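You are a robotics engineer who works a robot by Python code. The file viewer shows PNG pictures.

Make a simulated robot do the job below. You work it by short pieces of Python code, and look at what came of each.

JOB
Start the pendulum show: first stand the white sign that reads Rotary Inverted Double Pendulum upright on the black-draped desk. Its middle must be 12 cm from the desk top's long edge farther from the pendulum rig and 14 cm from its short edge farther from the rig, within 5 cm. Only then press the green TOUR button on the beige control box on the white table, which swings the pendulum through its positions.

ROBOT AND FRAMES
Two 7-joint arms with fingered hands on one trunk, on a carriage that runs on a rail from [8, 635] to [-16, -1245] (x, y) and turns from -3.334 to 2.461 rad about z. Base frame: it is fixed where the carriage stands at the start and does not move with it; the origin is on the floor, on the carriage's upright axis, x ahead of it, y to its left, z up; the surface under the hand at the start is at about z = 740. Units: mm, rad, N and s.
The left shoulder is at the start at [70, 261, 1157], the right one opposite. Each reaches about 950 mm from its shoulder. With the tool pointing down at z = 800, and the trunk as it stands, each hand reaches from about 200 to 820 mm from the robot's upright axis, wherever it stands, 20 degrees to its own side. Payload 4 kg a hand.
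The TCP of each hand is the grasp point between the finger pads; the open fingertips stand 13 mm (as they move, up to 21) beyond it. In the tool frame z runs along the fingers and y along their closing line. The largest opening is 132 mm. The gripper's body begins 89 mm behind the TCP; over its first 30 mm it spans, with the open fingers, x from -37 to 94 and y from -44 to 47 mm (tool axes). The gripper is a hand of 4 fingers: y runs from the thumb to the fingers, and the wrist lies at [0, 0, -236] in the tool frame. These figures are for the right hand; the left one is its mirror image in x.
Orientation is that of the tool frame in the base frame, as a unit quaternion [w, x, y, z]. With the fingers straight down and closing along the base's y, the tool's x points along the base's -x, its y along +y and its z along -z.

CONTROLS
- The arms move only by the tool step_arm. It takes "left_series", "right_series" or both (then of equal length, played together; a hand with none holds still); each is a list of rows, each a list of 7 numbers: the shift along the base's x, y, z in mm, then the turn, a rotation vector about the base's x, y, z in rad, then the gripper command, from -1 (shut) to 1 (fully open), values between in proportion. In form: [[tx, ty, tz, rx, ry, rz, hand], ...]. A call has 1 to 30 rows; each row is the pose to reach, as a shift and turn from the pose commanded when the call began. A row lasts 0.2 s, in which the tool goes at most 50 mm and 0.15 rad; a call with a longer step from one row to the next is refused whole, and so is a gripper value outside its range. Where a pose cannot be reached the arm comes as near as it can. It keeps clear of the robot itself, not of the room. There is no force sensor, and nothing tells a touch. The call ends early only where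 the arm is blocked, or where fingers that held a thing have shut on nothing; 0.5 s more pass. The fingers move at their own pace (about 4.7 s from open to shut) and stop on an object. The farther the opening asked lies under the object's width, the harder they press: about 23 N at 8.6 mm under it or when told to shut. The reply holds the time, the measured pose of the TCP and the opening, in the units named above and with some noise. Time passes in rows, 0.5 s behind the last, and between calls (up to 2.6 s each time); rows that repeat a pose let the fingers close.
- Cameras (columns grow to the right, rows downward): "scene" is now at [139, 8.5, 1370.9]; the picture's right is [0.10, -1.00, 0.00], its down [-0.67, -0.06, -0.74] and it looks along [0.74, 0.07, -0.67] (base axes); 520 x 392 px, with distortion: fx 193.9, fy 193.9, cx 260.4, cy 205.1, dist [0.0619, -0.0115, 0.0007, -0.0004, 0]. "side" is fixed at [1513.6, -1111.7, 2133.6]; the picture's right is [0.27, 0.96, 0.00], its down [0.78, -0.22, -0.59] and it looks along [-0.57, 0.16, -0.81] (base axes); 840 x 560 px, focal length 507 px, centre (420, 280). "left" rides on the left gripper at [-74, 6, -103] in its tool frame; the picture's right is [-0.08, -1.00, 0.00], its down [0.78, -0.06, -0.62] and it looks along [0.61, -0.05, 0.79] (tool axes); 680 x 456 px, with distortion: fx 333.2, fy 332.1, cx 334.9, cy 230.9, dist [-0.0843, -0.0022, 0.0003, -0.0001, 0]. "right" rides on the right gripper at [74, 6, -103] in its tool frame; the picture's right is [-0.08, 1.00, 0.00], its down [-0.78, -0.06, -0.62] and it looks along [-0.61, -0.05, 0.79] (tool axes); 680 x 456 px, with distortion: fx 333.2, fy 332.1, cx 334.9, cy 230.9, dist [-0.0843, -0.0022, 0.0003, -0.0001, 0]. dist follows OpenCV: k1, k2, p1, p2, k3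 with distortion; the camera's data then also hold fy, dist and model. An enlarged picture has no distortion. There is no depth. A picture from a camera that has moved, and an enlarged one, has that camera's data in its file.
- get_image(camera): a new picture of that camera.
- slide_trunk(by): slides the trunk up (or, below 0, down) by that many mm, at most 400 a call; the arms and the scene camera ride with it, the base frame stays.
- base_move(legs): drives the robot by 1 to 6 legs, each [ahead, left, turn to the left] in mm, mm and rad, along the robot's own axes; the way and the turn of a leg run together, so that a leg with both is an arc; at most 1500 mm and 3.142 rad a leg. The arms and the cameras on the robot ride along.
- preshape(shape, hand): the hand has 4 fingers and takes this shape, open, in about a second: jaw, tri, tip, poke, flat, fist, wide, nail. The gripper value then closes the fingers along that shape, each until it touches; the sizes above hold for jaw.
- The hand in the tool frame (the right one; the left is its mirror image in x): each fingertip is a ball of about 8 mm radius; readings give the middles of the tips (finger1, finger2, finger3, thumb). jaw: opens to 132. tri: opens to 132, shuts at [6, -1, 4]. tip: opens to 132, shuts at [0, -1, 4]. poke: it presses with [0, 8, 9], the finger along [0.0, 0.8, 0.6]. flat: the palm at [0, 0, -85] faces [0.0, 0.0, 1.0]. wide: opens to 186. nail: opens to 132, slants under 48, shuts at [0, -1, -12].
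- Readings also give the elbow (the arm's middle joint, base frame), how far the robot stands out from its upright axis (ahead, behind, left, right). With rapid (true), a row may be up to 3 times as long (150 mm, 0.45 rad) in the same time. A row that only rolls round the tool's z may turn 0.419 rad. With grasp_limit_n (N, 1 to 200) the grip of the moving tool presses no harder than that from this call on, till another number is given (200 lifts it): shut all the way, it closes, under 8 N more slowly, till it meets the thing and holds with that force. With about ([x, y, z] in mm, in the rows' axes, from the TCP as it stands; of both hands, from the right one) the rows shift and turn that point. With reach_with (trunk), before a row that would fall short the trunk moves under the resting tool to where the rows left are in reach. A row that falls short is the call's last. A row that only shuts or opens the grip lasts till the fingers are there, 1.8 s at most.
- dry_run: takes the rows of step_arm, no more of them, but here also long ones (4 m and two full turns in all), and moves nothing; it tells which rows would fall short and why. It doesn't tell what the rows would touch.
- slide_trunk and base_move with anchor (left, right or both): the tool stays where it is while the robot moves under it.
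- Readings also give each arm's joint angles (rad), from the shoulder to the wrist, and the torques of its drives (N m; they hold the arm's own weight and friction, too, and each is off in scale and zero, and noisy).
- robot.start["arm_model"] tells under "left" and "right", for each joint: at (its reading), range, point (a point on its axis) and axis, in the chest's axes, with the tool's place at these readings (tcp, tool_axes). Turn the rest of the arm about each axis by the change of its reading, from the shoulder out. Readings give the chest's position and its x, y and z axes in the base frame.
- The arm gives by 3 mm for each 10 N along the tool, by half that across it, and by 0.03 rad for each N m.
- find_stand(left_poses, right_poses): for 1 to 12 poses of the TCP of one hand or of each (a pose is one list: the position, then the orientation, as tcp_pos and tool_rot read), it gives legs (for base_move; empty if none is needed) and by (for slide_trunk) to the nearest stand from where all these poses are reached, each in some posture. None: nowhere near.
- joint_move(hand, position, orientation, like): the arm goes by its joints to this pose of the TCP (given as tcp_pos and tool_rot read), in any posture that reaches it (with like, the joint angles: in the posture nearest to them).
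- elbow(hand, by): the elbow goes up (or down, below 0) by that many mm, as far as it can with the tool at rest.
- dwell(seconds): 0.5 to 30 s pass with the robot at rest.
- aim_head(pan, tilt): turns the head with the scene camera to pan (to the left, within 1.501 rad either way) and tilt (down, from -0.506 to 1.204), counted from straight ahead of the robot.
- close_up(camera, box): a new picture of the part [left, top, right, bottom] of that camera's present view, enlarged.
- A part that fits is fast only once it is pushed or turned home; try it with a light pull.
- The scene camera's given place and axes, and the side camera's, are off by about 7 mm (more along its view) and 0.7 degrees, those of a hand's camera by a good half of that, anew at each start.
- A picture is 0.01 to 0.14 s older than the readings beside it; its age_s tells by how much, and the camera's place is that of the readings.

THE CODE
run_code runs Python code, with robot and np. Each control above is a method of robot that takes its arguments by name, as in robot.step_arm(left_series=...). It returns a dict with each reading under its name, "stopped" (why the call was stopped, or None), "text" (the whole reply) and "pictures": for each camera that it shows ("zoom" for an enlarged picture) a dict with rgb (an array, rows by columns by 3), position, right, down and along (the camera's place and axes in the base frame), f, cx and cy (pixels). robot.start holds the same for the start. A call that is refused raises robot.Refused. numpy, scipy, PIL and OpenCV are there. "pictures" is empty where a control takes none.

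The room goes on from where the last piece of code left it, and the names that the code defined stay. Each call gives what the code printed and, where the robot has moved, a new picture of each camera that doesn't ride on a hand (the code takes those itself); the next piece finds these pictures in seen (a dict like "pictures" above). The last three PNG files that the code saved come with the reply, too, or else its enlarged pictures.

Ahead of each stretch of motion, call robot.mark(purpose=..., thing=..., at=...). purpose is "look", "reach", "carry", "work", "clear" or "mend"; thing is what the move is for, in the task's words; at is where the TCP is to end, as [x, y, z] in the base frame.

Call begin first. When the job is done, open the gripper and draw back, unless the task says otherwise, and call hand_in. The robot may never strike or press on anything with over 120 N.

Request:
begin()

```text
The code runs in /workdir/runs/start0.
time_s: 0.0
left_tcp_pos: [595.2, 202.0, 1044.0]
left_tool_rot: [0.0, 0.0, 1.0, 0.0]
left_opening: 131.8
left_shape: jaw
left_fingertips: [[-23.0, 73.9, 5.2], [0.1, 73.9, 5.5], [22.5, 73.5, 5.4], [-0.6, -76.4, 4.0]]
left_joint angles: [1.639, 0.607, -1.33, 1.379, -1.569, 1.855, -0.792]
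left_joint torques: [21.57, -0.67, 9.64, 0.53, 0.78, -0.12, -0.15]
left_elbow: [393.4, 447.8, 1184.5]
right_tcp_pos: [593.1, -256.2, 1101.0]
right_tool_rot: [0.0, 0.0, 1.0, 0.0]
right_opening: 132.0
right_shape: jaw
right_fingertips: [[22.6, 73.6, 5.0], [0.4, 73.9, 4.0], [-22.8, 74.3, 5.2], [0.8, -75.6, 4.5]]
right_joint angles: [1.662, 0.665, -1.192, 1.325, -1.607, 2.011, 2.238]
right_joint torques: [19.93, -0.9, 9.43, 0.43, 0.92, 0.05, -0.2]
right_elbow: [380.8, -468.4, 1194.5]
trunk travel left (down, up): [-635.0, 305.0]
robot x, y, heading: [-2.3, -1.7, 0.003]
stands out: [695.0, 218.0, 846.0, 1457.0]
chest position: [-1.3, 0.9, 1157.6]
chest axes: [[1.0, 0.0, 0.0], [0.0, 1.0, 0.0], [0.0, 0.0, 1.0]]
head pan, tilt: [0.096, 0.738]
at 0 s; pictures: scene, side
```

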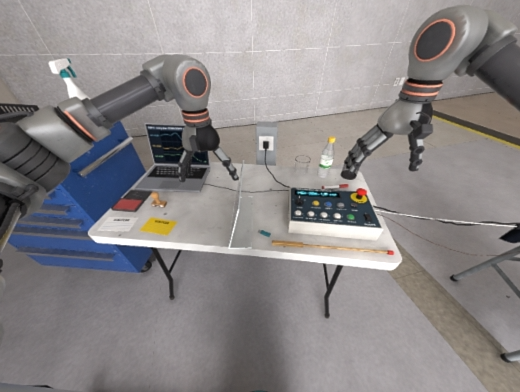

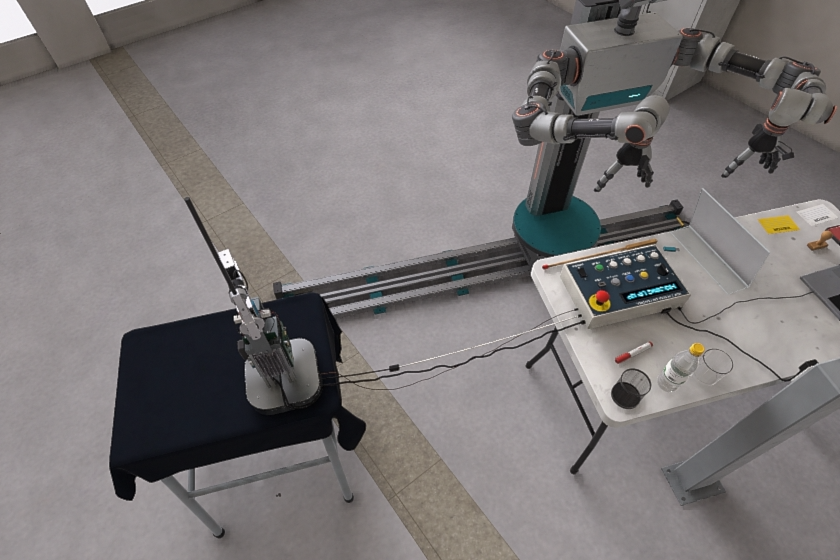

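```python
from PIL import Image
import json
s=robot.start
print(s.keys())
for k,v in s['pictures'].items():
    print(k,{a:b for a,b in v.items() if a!='rgb'})
print(s['arm_model'])
def save(p,name,scale=1):
    im=Image.fromarray(np.asarray(p['rgb'] if isinstance(p,dict) else p).astype('uint8'))
    if scale!=1: im=im.resize((int(im.width*scale),int(im.height*scale)),Image.LANCZOS)
    im.save(name)
def meta(p): return {a:b for a,b in p.items() if a!='rgb'}
Z={}
def zoom(cam,box,name):
    r=robot.close_up(camera=cam,box=box)
    p=r['pictures']['zoom']; Z[name]=p; save(p,name+'.png'); print(name,np.shape(p['rgb']),meta(p)); return p
zoom('side',[660,170,800,310],'s_sign')
zoom('scene',[190,150,290,260],'c_sign')
zoom('side',[90,180,400,540],'s_desk')
```

```text
dict_keys(['stopped', 'text', 'time_s', 'left_tcp_pos', 'left_tool_rot', 'left_opening', 'left_shape', 'left_fingertips', 'left_joint angles', 'left_joint torques', 'left_elbow', 'right_tcp_pos', 'right_tool_rot', 'right_opening', 'right_shape', 'right_fingertips', 'right_joint angles', 'right_joint torques', 'right_elbow', 'trunk travel left (down, up)', 'robot x, y, heading', 'stands out', 'chest position', 'chest axes', 'head pan, tilt', 'pictures', 'arm_model'])
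scene {'position': array([ 139. ,    8.5, 1370.9]), 'right': array([ 0.0951, -0.9955,  0.    ]), 'down': array([-0.6699, -0.064 , -0.7397]), 'along': array([ 0.7364,  0.0704, -0.6729]), 'f': 193.9, 'cx': 260.4, 'cy': 205.1, 'fy': 193.9, 'dist': array([ 0.0619, -0.0115,  0.0007, -0.0004,  0.    ]), 'model': 'radial', 'age_s': 0.043}
right {'position': array([ 520.6, -250.9, 1204.5]), 'right': array([0.0766, 0.9971, 0.0015]), 'down': array([ 0.7846, -0.0612,  0.6169]), 'along': array([ 0.6152, -0.046 , -0.787 ]), 'f': 333.2, 'cx': 334.9, 'cy': 230.9, 'fy': 332.1, 'dist': array([-0.0843, -0.0022,  0.0003, -0.0001,  0.    ]), 'model': 'radial', 'age_s': 0.049}
left {'position': array([ 668.5,  205.6, 1144.8]), 'right': array([ 0.0777, -0.997 ,  0.0022]), 'down': array([-0.7862, -0.0599,  0.6151]), 'along': array([-0.6131, -0.0495, -0.7884]), 'f': 333.2, 'cx': 334.9, 'cy': 230.9, 'fy': 332.1, 'dist': array([-0.0843, -0.0022,  0.0003, -0.0001,  0.    ]), 'model': 'radial', 'age_s': 0.04}
side {'position': array([ 1513.6, -1111.7,  2133.6]), 'right': array([0.2689, 0.9632, 0.    ]), 'down': array([ 0.7766, -0.2168, -0.5915]), 'along': array([-0.5697,  0.1591, -0.8063]), 'f': 506.6, 'cx': 420.0, 'cy': 280.0, 'age_s': 0.052}
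{'left': {'at': [1.63834, 0.6065, -1.33064, 1.37864, -1.56853, 1.85459, -0.79168], 'range': [[-1.15192, 2.96706], [-0.40143, 2.56563], [-2.56563, 2.56563], [0.03491, 2.51327], [-2.86234, 2.86234], [-2.00713, 2.00713], [-3.00197, 3.00197]], 'point': [[70.0, 187.9, 0.0], [70.0, 261.0, 0.0], [161.6, 324.7, 6.2], [392.3, 448.4, 29.3], [486.5, 399.4, 58.9], [594.4, 201.7, 121.9], [594.4, 201.7, 66.9]], 'axis': [[0.0, -1.0, 0.0], [-0.0674, 0.0, 0.9977], [-0.8198, -0.57, -0.0554], [0.2008, -0.1954, -0.96], [-0.683, 0.6746, -0.2802], [0.7027, 0.7115, -0.0001], [0.0, 0.0002, 1.0]], 'slides': [False, False, False, False, False, False, False], 'tcp': [594.4, 201.7, -114.4], 'tool_axes': [[-1.0, 0.0001, 0.0], [0.0001, 1.0, -0.0002], [0.0, -0.0002, -1.0]]}, 'right': {'at': [1.66173, 0.66427, -1.19189, 1.32453, -1.60727, 2.00992, 2.23681], 'range': [[-1.15192, 2.96706], [-0.40143, 2.56563], [-2.56563, 2.56563], [0.03491, 2.51327], [-2.86234, 2.86234], [-2.00713, 2.00713], [-3.00197, 3.00197]], 'point': [[70.0, -188.0, 0.0], [70.0, -261.1, 0.0], [157.7, -330.0, 8.0], [379.0, -467.8, 39.8], [473.9, -433.0, 83.7], [593.8, -256.5, 179.3], [593.8, -256.5, 124.3]], 'axis': [[0.0, -1.0, 0.0], [0.0909, 0.0, -0.9959], [0.7841, -0.6165, 0.0715], [-0.3116, -0.2913, 0.9045], [0.7117, 0.5591, 0.4252], [-0.6178, 0.7863, 0.0], [0.0, 0.0001, -1.0]], 'slides': [False, False, False, False, False, False, False], 'tcp': [593.9, -256.5, -57.1], 'tool_axes': [[-1.0, 0.0, 0.0], [0.0, 1.0, 0.0001], [0.0, 0.0001, -1.0]]}}
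s_sign (560, 840, 3) {'position': array([ 1513.6, -1111.7,  2133.6]), 'right': array([0.2689, 0.9632, 0.    ]), 'down': array([ 0.7766, -0.2168, -0.5915]), 'along': array([-0.5697,  0.1591, -0.8063]), 'f': 2026.3, 'cx': -820.0, 'cy': 440.0, 'age_s': 0.076}
c_sign (392, 520, 3) {'position': array([ 139.1,    8.5, 1370.9]), 'right': array([ 0.0951, -0.9955,  0.    ]), 'down': array([-0.6699, -0.064 , -0.7397]), 'along': array([ 0.7364,  0.0704, -0.6729]), 'f': 694.0, 'cx': 332.0, 'cy': 196.1, 'age_s': 0.039}
s_desk (560, 840, 3) {'position': array([ 1513.6, -1111.7,  2133.6]), 'right': array([0.2689, 0.9632, 0.    ]), 'down': array([ 0.7766, -0.2168, -0.5915]), 'along': array([-0.5697,  0.1591, -0.8063]), 'f': 788.0, 'cx': 653.3, 'cy': 155.6, 'age_s': 0.091}
at 3 s; pictures: s_sign.png, c_sign.png, s_desk.png
```

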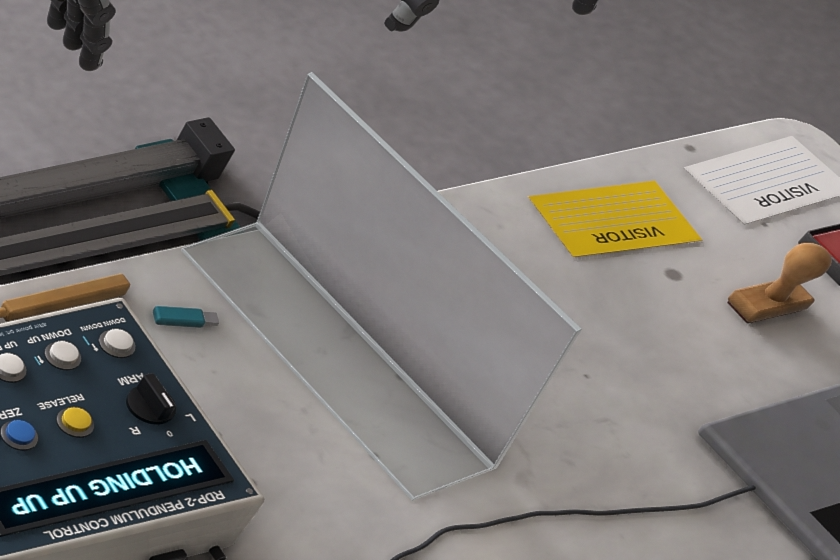

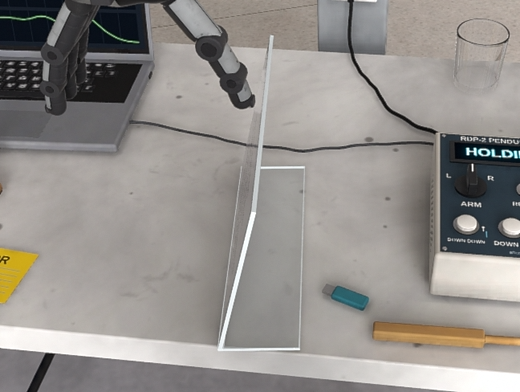

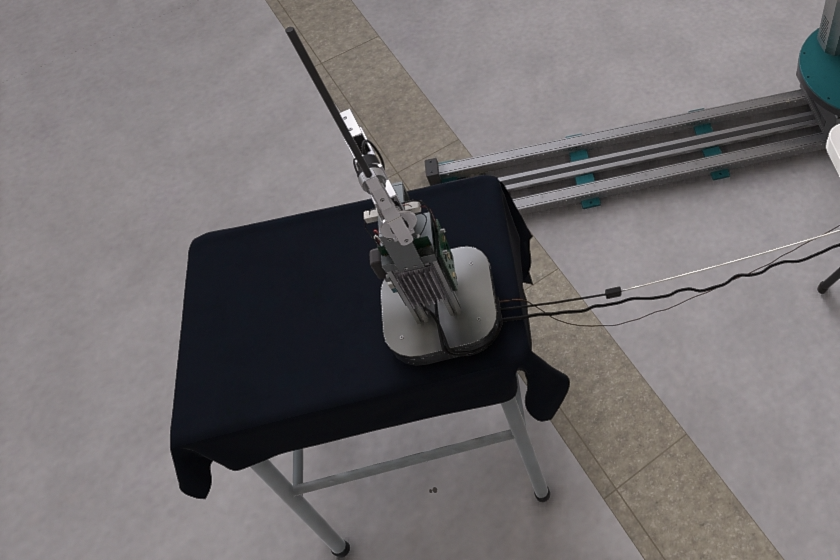

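```python
for c in ['left','right']:
    p=robot.get_image(camera=c)['pictures'][c]; Z[c+'0']=p; save(p,c+'0.png')
zoom('scene',[280,175,400,255],'c_box')
```

```text
c_box (392, 520, 3) {'position': array([ 139.1,    8.5, 1370.9]), 'right': array([ 0.0951, -0.9955,  0.    ]), 'down': array([-0.6699, -0.064 , -0.7397]), 'along': array([ 0.7364,  0.0704, -0.6729]), 'f': 866.2, 'cx': -87.3, 'cy': 151.9, 'age_s': 0.017}
at 4 s; pictures: left0.png, right0.png, c_box.png
```

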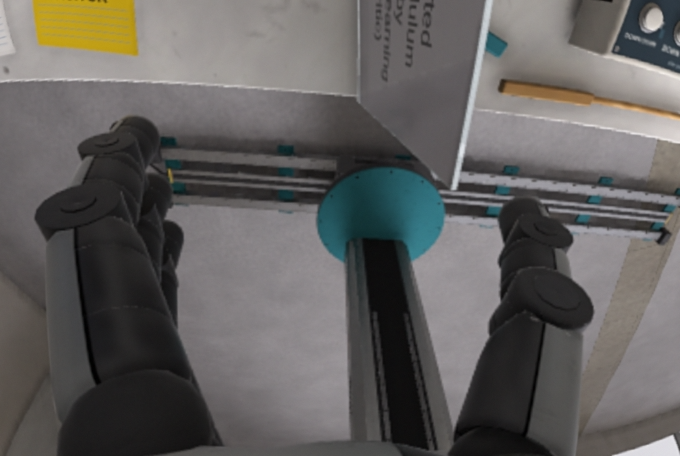

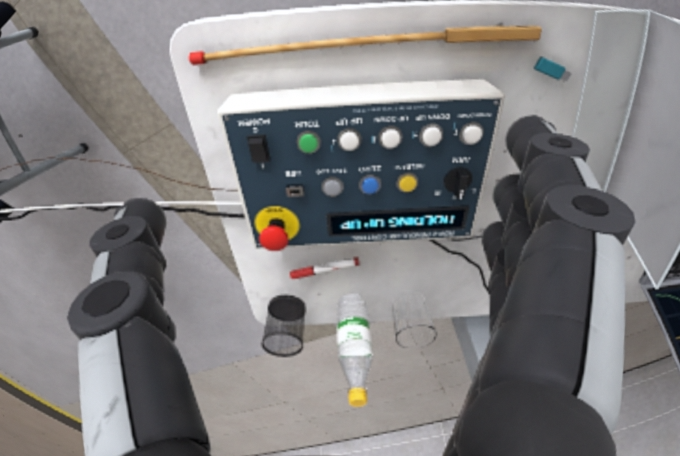

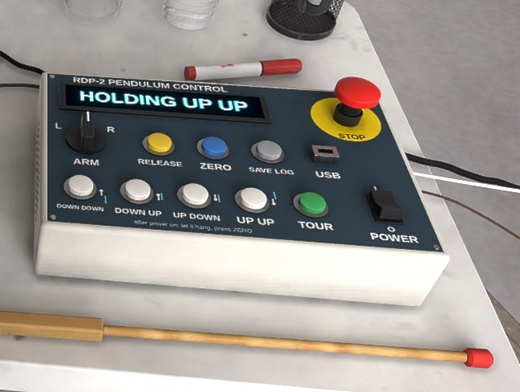

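```python
import cv2
np.set_printoptions(precision=3,suppress=True,linewidth=150)
def ray(p,u,v):
    fx=p['f']; fy=p.get('fy',fx)
    if 'dist' in p and p['dist'] is not None:
        K=np.array([[fx,0,p['cx']],[0,fy,p['cy']],[0,0,1.]])
        x,y=cv2.undistortPointsIter(np.array([[[u,v]]],float),K,np.array(p['dist'],float),None,None,(cv2.TERM_CRITERIA_COUNT|cv2.TERM_CRITERIA_EPS,100,1e-9))[0,0]
    else: x,y=(u-p['cx'])/fx,(v-p['cy'])/fy
    d=x*np.array(p['right'])+y*np.array(p['down'])+np.array(p['along'])
    return np.array(p['position'],float),d/np.linalg.norm(d)
def onz(p,u,v,z):
    o,d=ray(p,u,v); return o+d*(z-o[2])/d[2]
def tri(*obs):
    A=np.zeros((3,3));b=np.zeros(3);R=[ray(*o) for o in obs]
    for o,d in R:
        M=np.eye(3)-np.outer(d,d);A+=M;b+=M@o
    X=np.linalg.solve(A,b)
    return X,[round(float(np.linalg.norm(np.cross(X-o,d))),1) for o,d in R]
def proj(p,X):
    X=np.atleast_2d(np.array(X,float))-p['position']
    c=np.stack([X@p['right'],X@p['down'],X@p['along']],1)
    fx=p['f']; fy=p.get('fy',fx)
    K=np.array([[fx,0,p['cx']],[0,fy,p['cy']],[0,0,1.]])
    d=np.array(p['dist'],float) if 'dist' in p else np.zeros(5)
    return cv2.projectPoints(c,np.zeros(3),np.zeros(3),K,d)[0][:,0]
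a,b=Z['s_sign'],Z['c_sign']
for n,u,v in [('topnear',(310,73),(253,213)),('topfar',(579,329),(272,36)),('botnear',(259,224),(220,349)),('footnear',(184,247),(299,349)),('footfar',(413,498),(304,167)),('usb',(178,316),(351,297))]:
    print(n,tri((a,*u),(b,*v)), onz(a,*u,742), onz(b,*v,742))
print('botfar',onz(a,494,468,742))
l=Z['left0'];r=Z['right0']
print('topnear',tri((a,310,73),(b,253,213),(l,454,189)), tri((b,253,213),(l,454,189)))
print('botnear',tri((a,259,224),(b,220,349),(l,358,98),(r,648,10)),tri((b,220,349),(l,358,98),(r,648,10)))
print('topfar',tri((a,579,329),(b,272,36),(r,657,287)),tri((b,272,36),(r,657,287)))
side=s['pictures']['side']
print('tour',tri((Z['c_box'],311,202),(r,308,142),(side,598,267)),tri((Z['c_box'],311,202),(r,308,142)))
d=Z['s_desk']
for z in (700,740,780):
    print(z,[onz(d,*uv,z) for uv in [(190,236),(498,174),(531,355),(170,440)]])
zoom('side',[100,280,250,380],'s_d1')
zoom('side',[100,380,280,510],'s_d2')
zoom('side',[170,185,350,425],'s_rig')
```

```text
topnear (array([569.608, 122.038, 955.29 ]), [4.3, 4.3]) [398.2   352.235 742.   ] [784.702 174.312 742.   ]
topfar (array([866.811, 151.914, 959.447]), [3.3, 3.3]) [746.523 391.552 742.   ] [1244.393  222.906  742.   ]
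botnear (array([566.941, 173.631, 752.569]), [5.1, 5.1]) [560.033 189.776 742.   ] [570.568 171.736 742.   ]
footnear (array([574.069,  89.798, 754.541]), [5.7, 5.7]) [566.459 107.405 742.   ] [578.713  86.475 742.   ]
footfar (array([871.061, 120.128, 756.241]), [3.7, 3.7]) [864.742 137.515 742.   ] [884.366 119.457 742.   ]
usb (array([646.623,  38.75 , 757.72 ]), [4.5, 4.5]) [637.579  57.026 742.   ] [656.122  35.77  742.   ]
botfar [856.486 222.217 742.   ]
topnear (array([567.482, 120.716, 957.849]), [5.7, 4.1, 3.3]) (array([563.666, 117.937, 957.086]), [0.4, 0.4])
botnear (array([558.981, 170.181, 747.287]), [13.8, 6.6, 1.3, 17.4]) (array([555.919, 166.206, 745.565]), [10.5, 3.2, 12.4])
topfar (array([862.058, 153.992, 951.002]), [8.5, 8.7, 13.3]) (array([852.89 , 145.952, 953.635]), [9.9, 9.9])
tour (array([ 690.499, -287.306,  828.994]), [7.3, 14.5, 8.4]) (array([ 675.739, -284.984,  846.42 ]), [9.4, 9.4])
700 [array([  440.76 , -1821.887,   700.   ]), array([  456.794, -1174.265,   700.   ]), array([  891.38 , -1179.561,   700.   ]), array([  874.896, -1828.515,   700.   ])]
740 [array([  470.695, -1802.072,   740.   ]), array([  486.281, -1172.519,   740.   ]), array([  908.741, -1177.667,   740.   ]), array([  892.717, -1808.514,   740.   ])]
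780 [array([  500.629, -1782.256,   780.   ]), array([  515.767, -1170.773,   780.   ]), array([  926.102, -1175.774,   780.   ]), array([  910.538, -1788.514,   780.   ])]
s_d1 (560, 840, 3) {'position': array([ 1513.6, -1111.7,  2133.6]), 'right': array([0.269, 0.963, 0.   ]), 'down': array([ 0.777, -0.217, -0.592]), 'along': array([-0.57 ,  0.159, -0.806]), 'f': 2836.8, 'cx': 1792.0, 'cy': 0.0, 'age_s': 0.093}
s_d2 (560, 840, 3) {'position': array([ 1513.6, -1111.7,  2133.6]), 'right': array([0.269, 0.963, 0.   ]), 'down': array([ 0.777, -0.217, -0.592]), 'along': array([-0.57 ,  0.159, -0.806]), 'f': 2182.1, 'cx': 1410.8, 'cy': -430.8, 'age_s': 0.093}
s_rig (560, 840, 3) {'position': array([ 1513.6, -1111.7,  2133.6]), 'right': array([0.269, 0.963, 0.   ]), 'down': array([ 0.777, -0.217, -0.592]), 'along': array([-0.57 ,  0.159, -0.806]), 'f': 1182.0, 'cx': 793.3, 'cy': 221.7, 'age_s': 0.093}
at 4 s; pictures: s_d1.png, s_d2.png, s_rig.png
```

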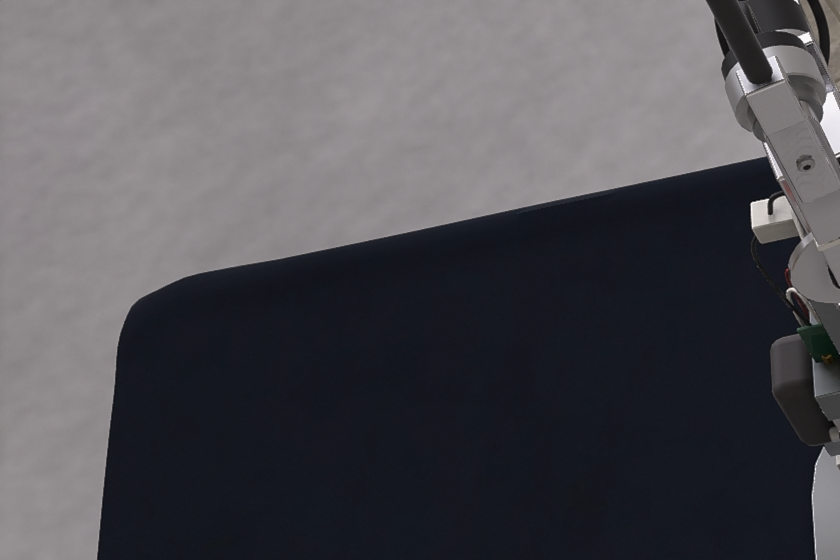

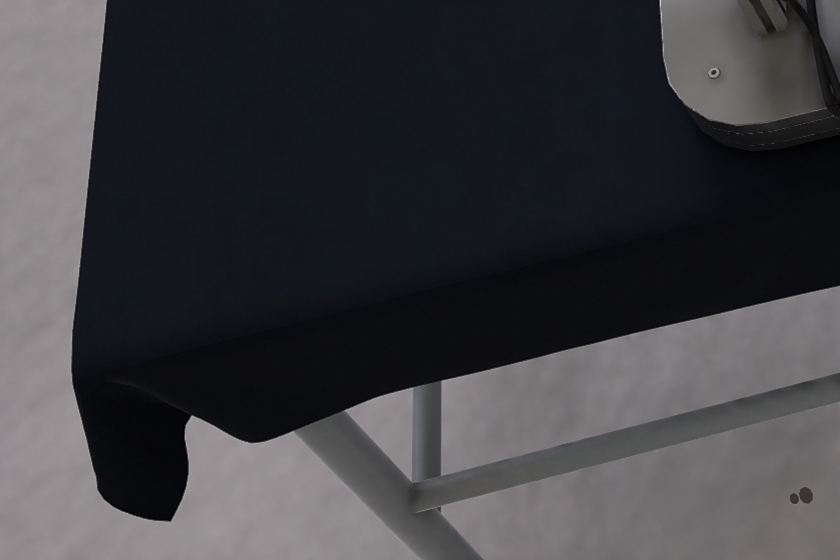

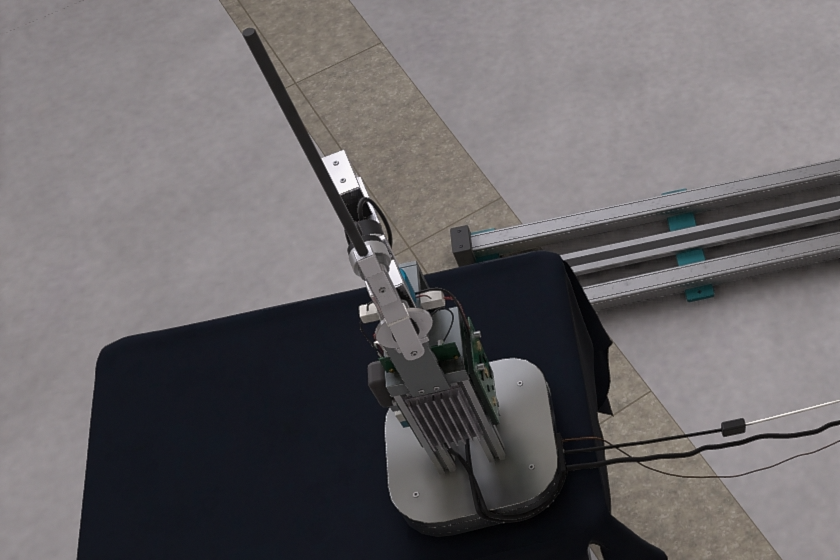

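```python
zoom('scene',[0,40,200,290],'c_left')
robot.mark(purpose='look',thing='black-draped desk and pendulum rig',at=s['right_tcp_pos'])
r=robot.aim_head(pan=-1.1,tilt=0.4)
print(r['text'])
Z['scene1']=r['pictures']['scene']; save(Z['scene1'],'scene1.png',2)
```

```text
c_left (392, 520, 3) {'position': array([ 139.1,    8.5, 1370.9]), 'right': array([ 0.095, -0.996,  0.   ]), 'down': array([-0.67 , -0.064, -0.74 ]), 'along': array([ 0.736,  0.07 , -0.673]), 'f': 313.3, 'cx': 420.7, 'cy': 256.7, 'age_s': 0.017}
time_s: 5.8
left_tcp_pos: [595.2, 202.0, 1044.0]
left_tool_rot: [0.0, 0.0, 1.0, 0.0]
left_opening: 131.8
left_shape: jaw
left_fingertips: [[-23.0, 73.9, 5.2], [0.1, 73.9, 5.5], [22.5, 73.5, 5.4], [-0.6, -76.4, 4.0]]
left_joint angles: [1.639, 0.606, -1.33, 1.379, -1.569, 1.855, -0.792]
left_joint torques: [21.55, -0.52, 9.63, 0.55, 0.78, -0.12, -0.13]
left_elbow: [393.4, 447.8, 1184.5]
right_tcp_pos: [593.1, -256.3, 1100.9]
right_tool_rot: [0.0, 0.0, 1.0, 0.0]
right_opening: 132.0
right_shape: jaw
right_fingertips: [[22.6, 73.6, 5.0], [0.4, 73.9, 4.0], [-22.8, 74.3, 5.2], [0.8, -75.6, 4.5]]
right_joint angles: [1.662, 0.665, -1.192, 1.325, -1.607, 2.011, 2.238]
right_joint torques: [19.67, -0.59, 8.8, 0.47, 0.99, -0.02, -0.14]
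right_elbow: [380.8, -468.4, 1194.5]
trunk travel left (down, up): [-635.0, 305.0]
robot x, y, heading: [-2.3, -1.7, 0.003]
stands out: [695.0, 219.0, 846.0, 1457.0]
chest position: [-1.3, 0.9, 1157.6]
chest axes: [[1.0, 0.0, 0.0], [0.0, 1.0, 0.0], [0.0, 0.0, 1.0]]
head pan, tilt: [-1.098, 0.398]
Traceback (most recent call last):
  File "code4", line 6, in <module>
    Z['scene1']=r['pictures']['scene']; save(Z['scene1'],'scene1.png',2)
                ~~~~~~~~~~~~~^^^^^^^^^
KeyError: 'scene'
at 6 s; pictures: scene, side, c_left.png
```

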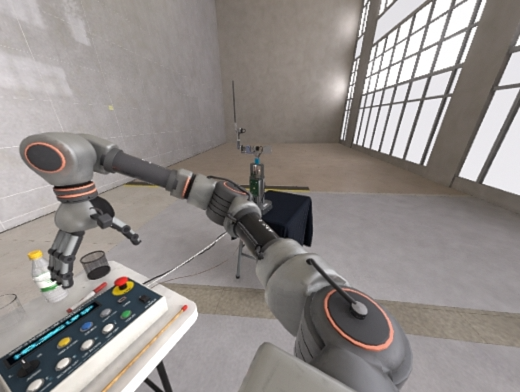

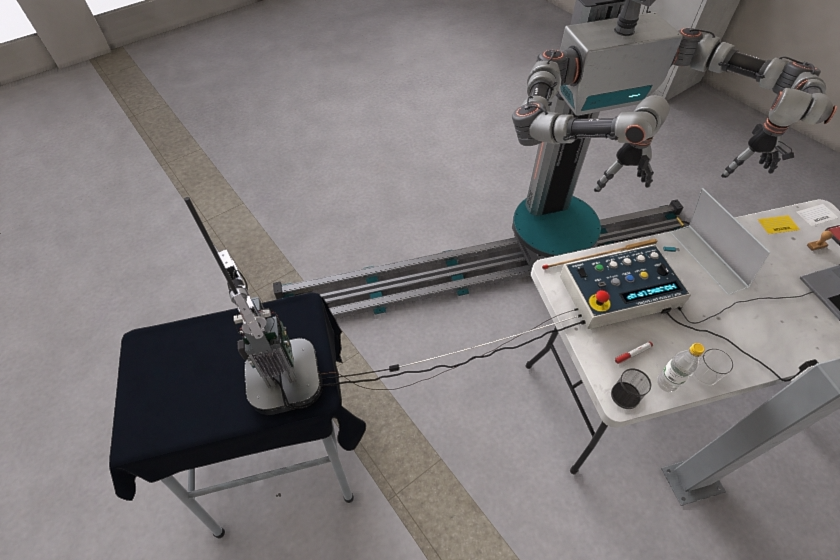

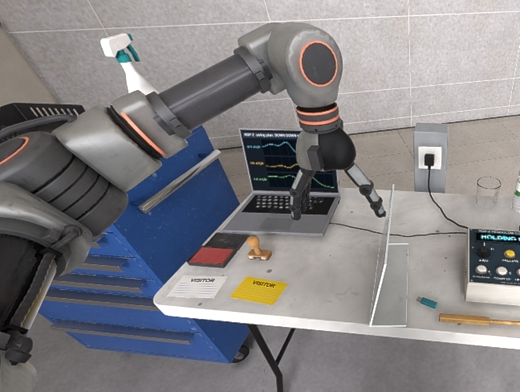

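```python
Z['scene1']=seen['scene']
zoom('scene',[200,70,320,215],'c_rig')
zoom('scene',[235,175,325,250],'c_desk')
zoom('scene',[215,115,302,180],'c_rig2')
```

```text
c_rig (392, 520, 3) {'position': array([  95.6,  -89.2, 1403.4]), 'right': array([-0.891, -0.455,  0.   ]), 'down': array([-0.176,  0.345, -0.922]), 'along': array([ 0.419, -0.821, -0.388]), 'f': 535.7, 'cx': 261.0, 'cy': 364.2, 'age_s': 0.025}
c_desk (392, 520, 3) {'position': array([  95.6,  -89.2, 1403.4]), 'right': array([-0.891, -0.455,  0.   ]), 'down': array([-0.176,  0.345, -0.922]), 'along': array([ 0.419, -0.821, -0.388]), 'f': 1015.6, 'cx': 158.4, 'cy': 157.3, 'age_s': 0.025}
c_rig2 (392, 520, 3) {'position': array([  95.6,  -89.2, 1403.4]), 'right': array([-0.891, -0.455,  0.   ]), 'down': array([-0.176,  0.345, -0.922]), 'along': array([ 0.419, -0.821, -0.388]), 'f': 1163.4, 'cx': 271.0, 'cy': 538.0, 'age_s': 0.025}
at 6 s; pictures: c_rig.png, c_desk.png, c_rig2.png
```

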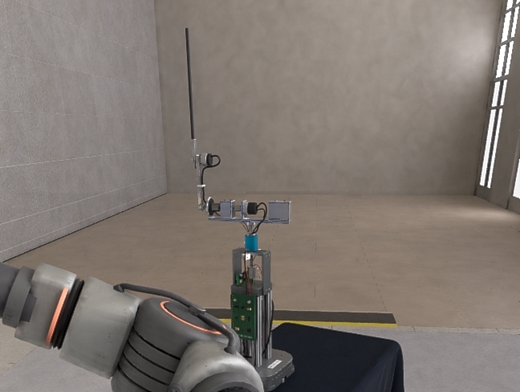

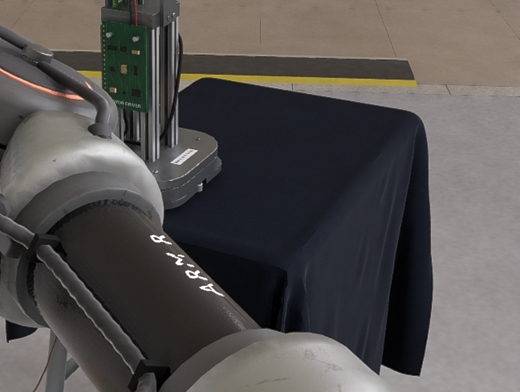

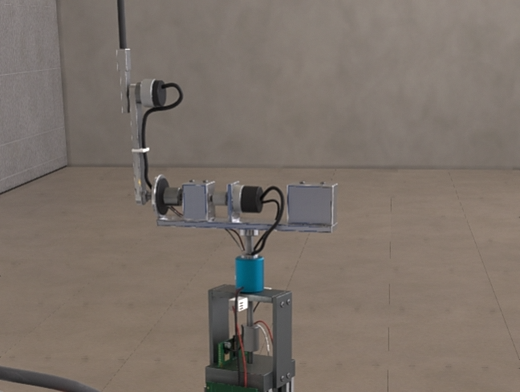

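```python
sr,cr,cr2,cd,sd=Z['s_rig'],Z['c_rig'],Z['c_rig2'],Z['c_desk'],Z['s_desk']
print('pend tip',tri((sr,249,33),(cr,187,28)))
print('cw screw1',tri((sr,336,163),(cr2,322,181)))
print('cw screw2',tri((sr,343,181),(cr2,303,181)))
print('pivot',tri((sr,414,353),(cr2,134,196)))
print('joint2',tri((sr,382,289),(cr2,122,96)))
print('corner near/-y',tri((sd,193,240),(cd,414,112)))
print('corner far/-y',tri((sd,172,440),(cd,200,78)))
print('corner near/+y',tri((sd,495,177),(cd,297,265)))
for n in ['c_desk','s_desk']:
    im=np.asarray(Z[n]['rgb']).astype(float)/255
    save((np.clip(im*3,0,1)**0.7*255),n+'_b.png',1.6)
print('cab wheel',onz(Z['c_left'],240,360,0))
for z in (900,1000,1100):
    print(z,'cab top corner',onz(Z['c_left'],202,127,z),'spray',onz(Z['c_left'],118,40,z+250),'black',onz(Z['c_left'],80,108,z+50))
```

```text
pend tip (array([  914.119, -1295.82 ,  1629.519]), [14.0, 14.0])
cw screw1 (array([  686.27 , -1350.122,  1252.588]), [15.6, 15.6])
cw screw2 (array([  709.114, -1345.575,  1251.599]), [16.4, 16.4])
pivot (array([  911.324, -1299.874,  1232.644]), [13.4, 13.4])
joint2 (array([  918.392, -1296.263,  1344.973]), [12.8, 12.8])
corner near/-y (array([  475.59 , -1798.978,   763.304]), [21.0, 21.0])
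corner far/-y (array([  892.693, -1802.657,   768.264]), [14.9, 14.9])
corner near/+y (array([  477.873, -1191.645,   752.678]), [22.5, 22.5])
cab wheel [827.956 940.784   0.   ]
900 cab top corner [1355.703 1025.362  900.   ] spray [1656.583 1482.999 1150.   ] black [1382.802 1556.158  950.   ]
1000 cab top corner [1097.346  809.422 1000.   ] spray [ 969.628  815.503 1250.   ] black [1087.316 1188.456 1050.   ]
1100 cab top corner [ 838.989  593.482 1100.   ] spray [ 282.674  148.007 1350.   ] black [ 791.83   820.754 1150.   ]
at 6 s; pictures: c_desk_b.png, s_desk_b.png
```

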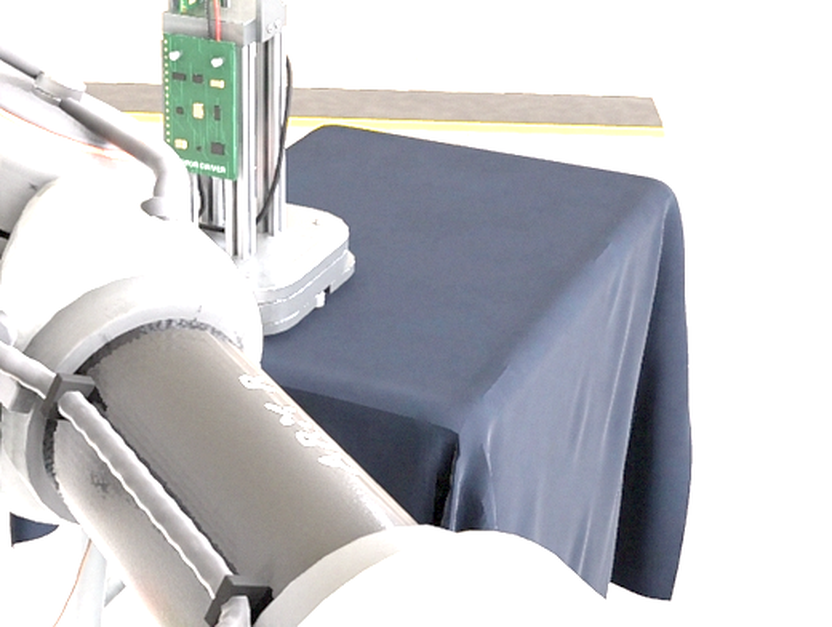

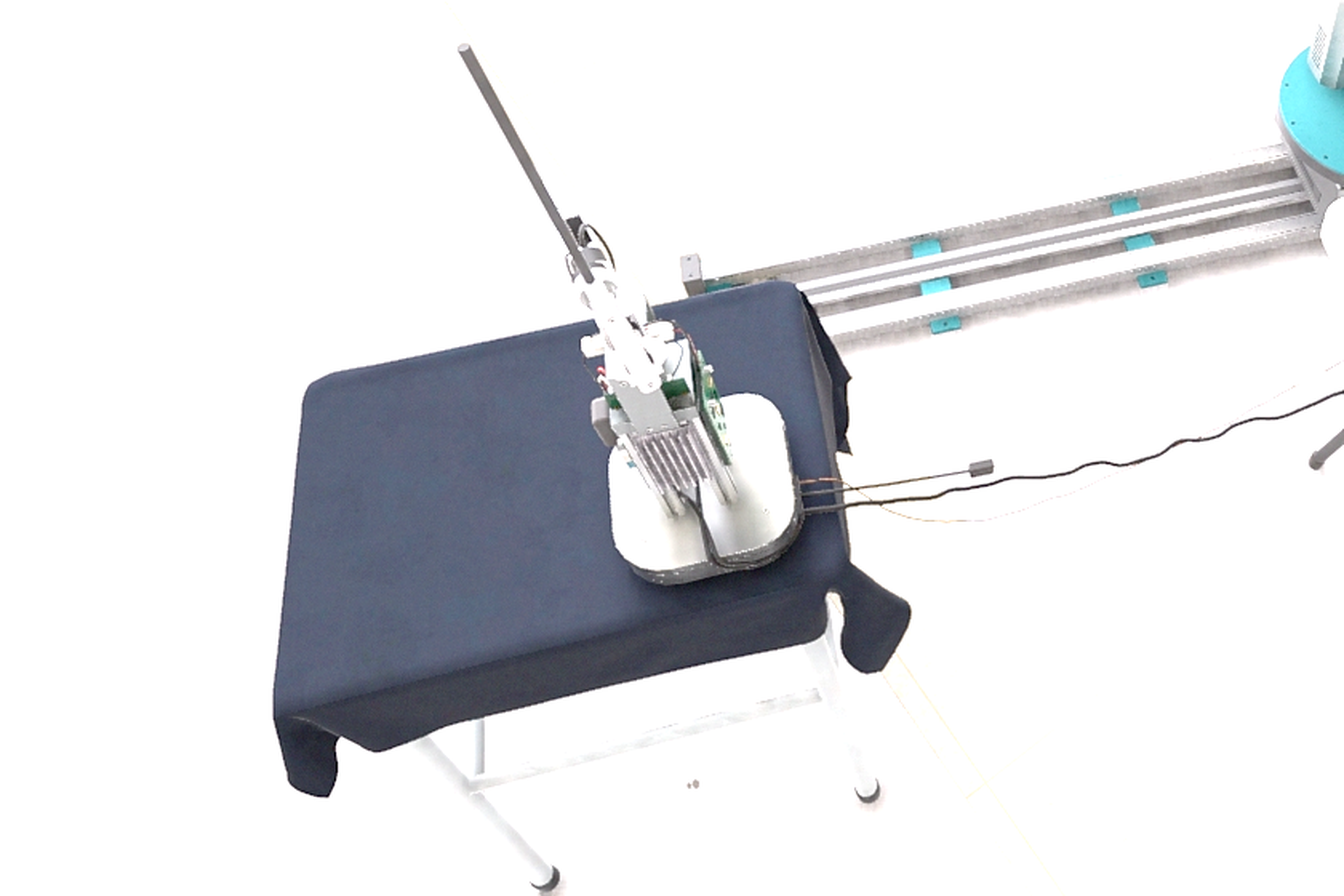

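```python
from scipy.spatial.transform import Rotation as Rot
def q2R(q): return Rot.from_quat([q[1],q[2],q[3],q[0]]).as_matrix()
def R2q(R):
    q=Rot.from_matrix(R).as_quat(); return [float(q[3]),float(q[0]),float(q[1]),float(q[2])]
def tips(st,h): return np.array(st[h+'_tcp_pos'])+np.array(st[h+'_fingertips'])@q2R(st[h+'_tool_rot']).T
def overlay(p,pts,name,scale=1,lines=None,rad=None):
    im=np.ascontiguousarray(np.asarray(p['rgb']).astype('uint8'))
    if scale!=1: im=cv2.resize(im,None,fx=scale,fy=scale,interpolation=cv2.INTER_CUBIC)
    uv=(proj(p,pts)+0.5)*scale-0.5
    for X,(u,v) in zip(np.atleast_2d(pts),uv):
        rr=2 if rad is None else rad*p['f']*scale/((X-p['position'])@p['along'])
        if abs(u)<5000 and abs(v)<5000 and rr>0: cv2.circle(im,(int(round(u)),int(round(v))),int(round(rr)),(255,0,0),1)
    for i,j in (lines or []):
        cv2.line(im,tuple(int(round(t)) for t in uv[i]),tuple(int(round(t)) for t in uv[j]),(0,255,0),1)
    save(im,name)
zoom('side',[545,235,700,338],'s_box')
zoom('scene',[0,240,210,392],'c1_box')
zoom('side',[560,120,700,213],'s_rh')
zoom('side',[690,105,830,198],'s_lh')
save(Z['s_box'],'s_box.png')
overlay(Z['s_rh'],tips(s,'right'),'o1.png',rad=8)
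overlay(Z['s_lh'],tips(s,'left'),'o2.png',rad=8)
print(onz(side,680,100,0),onz(side,705,85,0),onz(Z['c_left'],45,340,100))
```

```text
s_box (560, 840, 3) {'position': array([ 1513.6, -1111.7,  2133.6]), 'right': array([0.269, 0.963, 0.   ]), 'down': array([ 0.777, -0.217, -0.592]), 'along': array([-0.57 ,  0.159, -0.806]), 'f': 2745.3, 'cx': -677.4, 'cy': 244.8, 'age_s': 0.101}
c1_box (392, 520, 3) {'position': array([  95.6,  -89.2, 1403.4]), 'right': array([-0.891, -0.455,  0.   ]), 'down': array([-0.176,  0.345, -0.922]), 'along': array([ 0.419, -0.821, -0.388]), 'f': 516.8, 'cx': 647.8, 'cy': -85.0, 'age_s': 0.025}
s_rh (560, 840, 3) {'position': array([ 1513.6, -1111.7,  2133.6]), 'right': array([0.269, 0.963, 0.   ]), 'down': array([ 0.777, -0.217, -0.592]), 'along': array([-0.57 ,  0.159, -0.806]), 'f': 3039.4, 'cx': -840.0, 'cy': 961.0, 'age_s': 0.101}
s_lh (560, 840, 3) {'position': array([ 1513.6, -1111.7,  2133.6]), 'right': array([0.269, 0.963, 0.   ]), 'down': array([ 0.777, -0.217, -0.592]), 'along': array([-0.57 ,  0.159, -0.806]), 'f': 3039.4, 'cx': -1620.0, 'cy': 1051.0, 'age_s': 0.101}
[-1019.041  1502.696     0.   ] [-1131.558  1780.77      0.   ] [ 788.377 1831.252  100.   ]
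at 6 s; pictures: s_box.png, o1.png, o2.png
```

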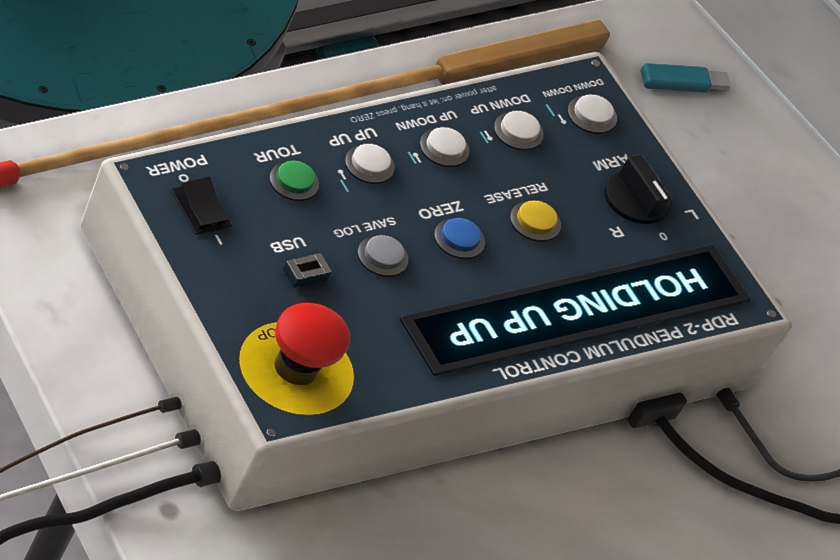

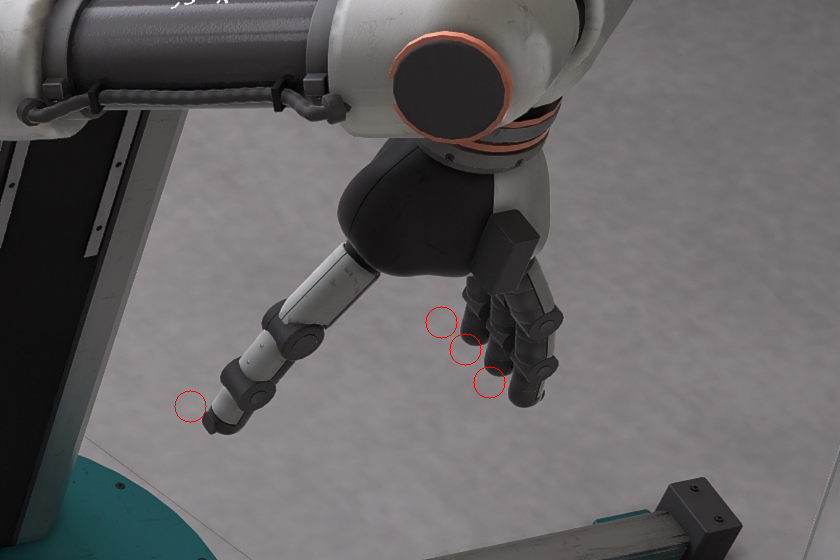

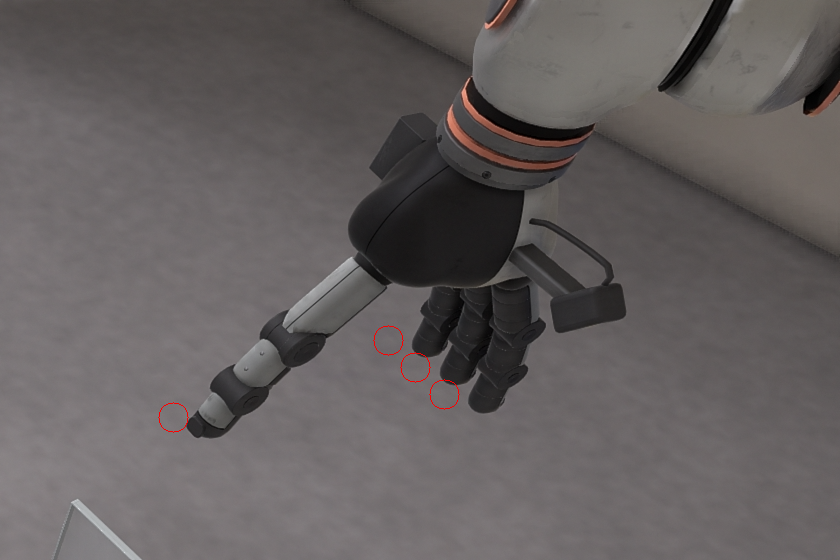

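View /workdir/runs/start0/c1_box.png

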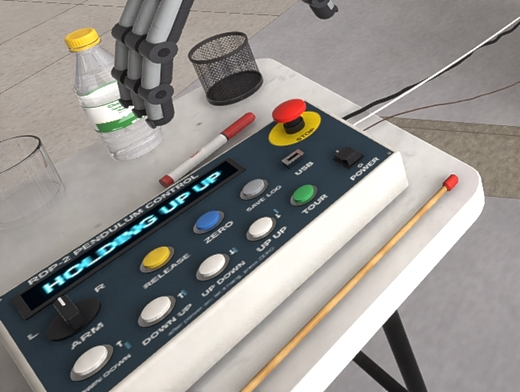

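```python
from scipy.optimize import least_squares
Z['side0']=side
def camof(n):
    if n.startswith('s_') or n.startswith('side'): return 'side'
    if n.startswith('c') or n.startswith('scene'): return 'scene'
    if n.startswith('l'): return 'left'
    return 'right'
CORR={c:np.zeros(6) for c in ['side','scene','left','right']}
def corr(p,c):
    A=np.stack([p['right'],p['down'],p['along']],1)
    U,_,Vt=np.linalg.svd(A);A=U@Vt
    B=A@Rot.from_rotvec(c[3:]).as_matrix()
    q=dict(p);q['position']=p['position']+A@c[:3];q['right'],q['down'],q['along']=B.T
    return q
def C(n): return corr(Z[n],CORR[camof(n)])
tr,tl=tips(s,'right'),tips(s,'left')
known=[('s_rh',tr[0],(476,329)),('s_rh',tr[1],(500,359)),('s_rh',tr[2],(525,391)),('s_rh',tr[3],(225,417)),
('s_lh',tl[0],(485,397)),('s_lh',tl[1],(456,368)),('s_lh',tl[2],(429,341)),('s_lh',tl[3],(212,421)),
('c_sign',tl[3],(241,98)),('c_sign',tl[2],(55,103)),('c1_box',tr[0],(157,116)),('c1_box',tr[3],(322,8))]
P={
'topnear':[('s_sign',310,73),('c_sign',253,213),('left0',454,189)],
'topfar':[('s_sign',579,329),('c_sign',272,36),('right0',657,287)],
'botnear':[('s_sign',260,224),('c_sign',220,349),('left0',358,98),('right0',648,10)],
'footnear':[('s_sign',184,247),('c_sign',299,349),('right0',596,12)],
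'footfar':[('s_sign',413,498),('c_sign',304,167)],
'tour':[('s_box',296,176),('c_box',311,202),('c1_box',303,193),('right0',308,143)],
'upup':[('s_box',372,159),('c_box',252,197),('c1_box',260,227),('right0',349,141)],
'updown':[('s_box',446,143),('c_box',194,193),('c1_box',211,265),('right0',390,139)],
'downup':[('s_box',521,126),('c_box',136,189),('c1_box',155,308),('right0',431,136)],
'downdown':[('s_box',595,109),('c_box',79,185),('c1_box',89,359),('right0',472,134)],
'release':[('s_box',538,216),('c_box',158,142),('c1_box',155,257),('right0',407,184)],
'zero':[('s_box',461,234),('c_box',213,145),('c1_box',207,220),('right0',370,186)],
'savelog':[('s_box',385,251),('c_box',268,149),('c1_box',253,187),('right0',332,187)],
'scr1':[('s_box',124,167),('c_box',436,247),('c1_box',381,149)],
'scr2':[('s_box',595,63),('c_box',53,217)],
'scr3':[('s_box',771,314),('c_box',52,76)],
'pendtip':[('s_rig',249,33),('c_rig',187,28)],
'cw1':[('s_rig',336,163),('c_rig2',322,181)],
'cw2':[('s_rig',343,181),('c_rig2',303,181)],
'pivot':[('s_rig',414,353),('c_rig2',134,196)],
}
def BA(P,known,extra=None,verbose=True):
    cams=list(CORR);names=list(P)
    X0=[tri(*[(C(n),u,v) for n,u,v in P[k]])[0] for k in names]
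    x0=np.concatenate([CORR[c] for c in cams]+X0)
    def f(x,rep=False):
        cc={c:x[6*i:6*i+6] for i,c in enumerate(cams)};X=dict(zip(names,x[24:].reshape(-1,3)))
        cache={}
        def G(n):
            if n not in cache: cache[n]=corr(Z[n],cc[camof(n)])
            return cache[n]
        r=[]
        for c in cams:
            k=1 if c in('side','scene') else .6
            r+=list(cc[c]/(k*np.array([4,4,7,.008,.008,.008])))
        for n,Xk,uv in known:
            p=G(n);mm=((Xk-p['position'])@p['along'])/p['f'];e=proj(p,Xk)[0]-uv
            r+=list(e/np.hypot(1,1.5/mm))
            if rep: print('known',n,e*mm)
        for k in names:
            es=[]
            for n,u,v in P[k]:
                p=G(n);mm=((X[k]-p['position'])@p['along'])/p['f'];e=proj(p,X[k])[0]-(u,v)
                r+=list(e/np.hypot(.8,.8/mm));es.append(round(float(np.linalg.norm(e*mm)),1))
            if rep: print(k,X[k].round(1),es)
        if extra: r+=list(extra(X))
        return np.array(r)
    sc=np.concatenate([[1,1,1,.001,.001,.001]*4,np.ones(3*len(names))])
    o=least_squares(f,x0,x_scale=sc,loss='soft_l1',f_scale=2)
    if verbose: f(o.x,True)
    for i,c in enumerate(cams): CORR[c]=o.x[6*i:6*i+6]; print(c,CORR[c][:3],np.degrees(CORR[c][3:]))
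    return dict(zip(names,o.x[24:].reshape(-1,3)))
def ex(X): return [(X['topnear'][2]-X['topfar'][2])/1,(X['footnear'][2]-X['footfar'][2])/1,(X['scr1'][2]-X['scr2'][2])/1,(X['tour'][2]-X['downdown'][2])/1]
X=BA(P,known,ex)
print(np.linalg.norm(X['topnear']-X['topfar']),np.linalg.norm(X['topnear']-X['botnear']))
print('corner near/-y',tri((C('s_desk'),193,240),(C('c_desk'),414,112)))
print('corner far/-y',tri((C('s_desk'),172,440),(C('c_desk'),200,78)))
print('corner near/+y',tri((C('s_desk'),495,177),(C('c_desk'),297,265)))
overlay(C('right0'),tr,'o1.png',rad=8);overlay(C('left0'),tl,'o2.png',rad=8)
```

```text
known s_rh [0.274 0.239]
known s_rh [ 0.398 -0.964]
known s_rh [ 0.093 -0.598]
known s_rh [ 0.129 -0.555]
known s_lh [ 1.061 -0.64 ]
known s_lh [1.021 0.067]
known s_lh [0.488 0.165]
known s_lh [ 0.777 -0.275]
known c_sign [-0.378 -0.345]
known c_sign [-0.338  2.039]
known c1_box [1.312 0.325]
known c1_box [3.01  3.558]
topnear [554.4 115.2 948.5] [0.5, 0.4, 0.3]
topfar [851.9 147.2 948.5] [0.5, 1.3, 0.9]
botnear [550.2 167.6 742.1] [0.6, 0.6, 0.8, 0.7]
footnear [557.9  83.1 744.1] [1.0, 1.2, 1.3]
footfar [855.2 113.9 743.7] [0.3, 0.6]
tour [ 684.  -290.8  822.1] [0.2, 0.4, 0.6, 0.2]
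upup [ 685.  -240.6  822.2] [0.1, 0.6, 1.1, 0.4]
updown [ 686.1 -190.9  821.7] [0.4, 0.4, 0.7, 0.6]
downup [ 686.6 -140.9  822. ] [0.2, 0.7, 0.5, 0.5]
downdown [687.1 -90.8 822.2] [0.2, 0.8, 0.8, 0.4]
release [ 751.2 -166.8  822. ] [0.2, 0.3, 0.3, 0.7]
zero [ 750.6 -216.9  822. ] [0.3, 0.7, 0.8, 0.4]
savelog [ 749.4 -266.9  822.2] [0.4, 0.8, 0.7, 1.0]
scr1 [ 647.2 -385.   818.2] [0.4, 1.6, 10.2]
scr2 [650.7 -67.  817.5] [0.4, 0.5]
scr3 [849.2 -70.2 816.9] [0.0, 0.1]
pendtip [  908.2 -1305.8  1619.6] [0.1, 0.2]
cw1 [  677.3 -1363.4  1239.5] [0.2, 0.2]
cw2 [  700.4 -1358.6  1238.2] [0.7, 0.8]
pivot [  903.5 -1310.8  1216.3] [0.7, 1.0]
side [ 0.295 -1.16  -7.186] [ 0.224 -0.742  0.282]
scene [ 3.047  4.459 -6.675] [-0.832 -0.079  0.082]
left [-0.151  2.109  4.986] [-0.244  0.033  0.049]
right [3.085 1.879 0.075] [-0.036  0.178  0.276]
299.2071954738997 212.97680976498134
corner near/-y (array([  460.616, -1828.107,   737.651]), [1.2, 1.2])
corner far/-y (array([  885.333, -1830.337,   738.509]), [6.1, 6.1])
corner near/+y (array([  463.459, -1205.003,   731.949]), [4.8, 4.8])
at 6 s; pictures: o1.png, o2.png
```

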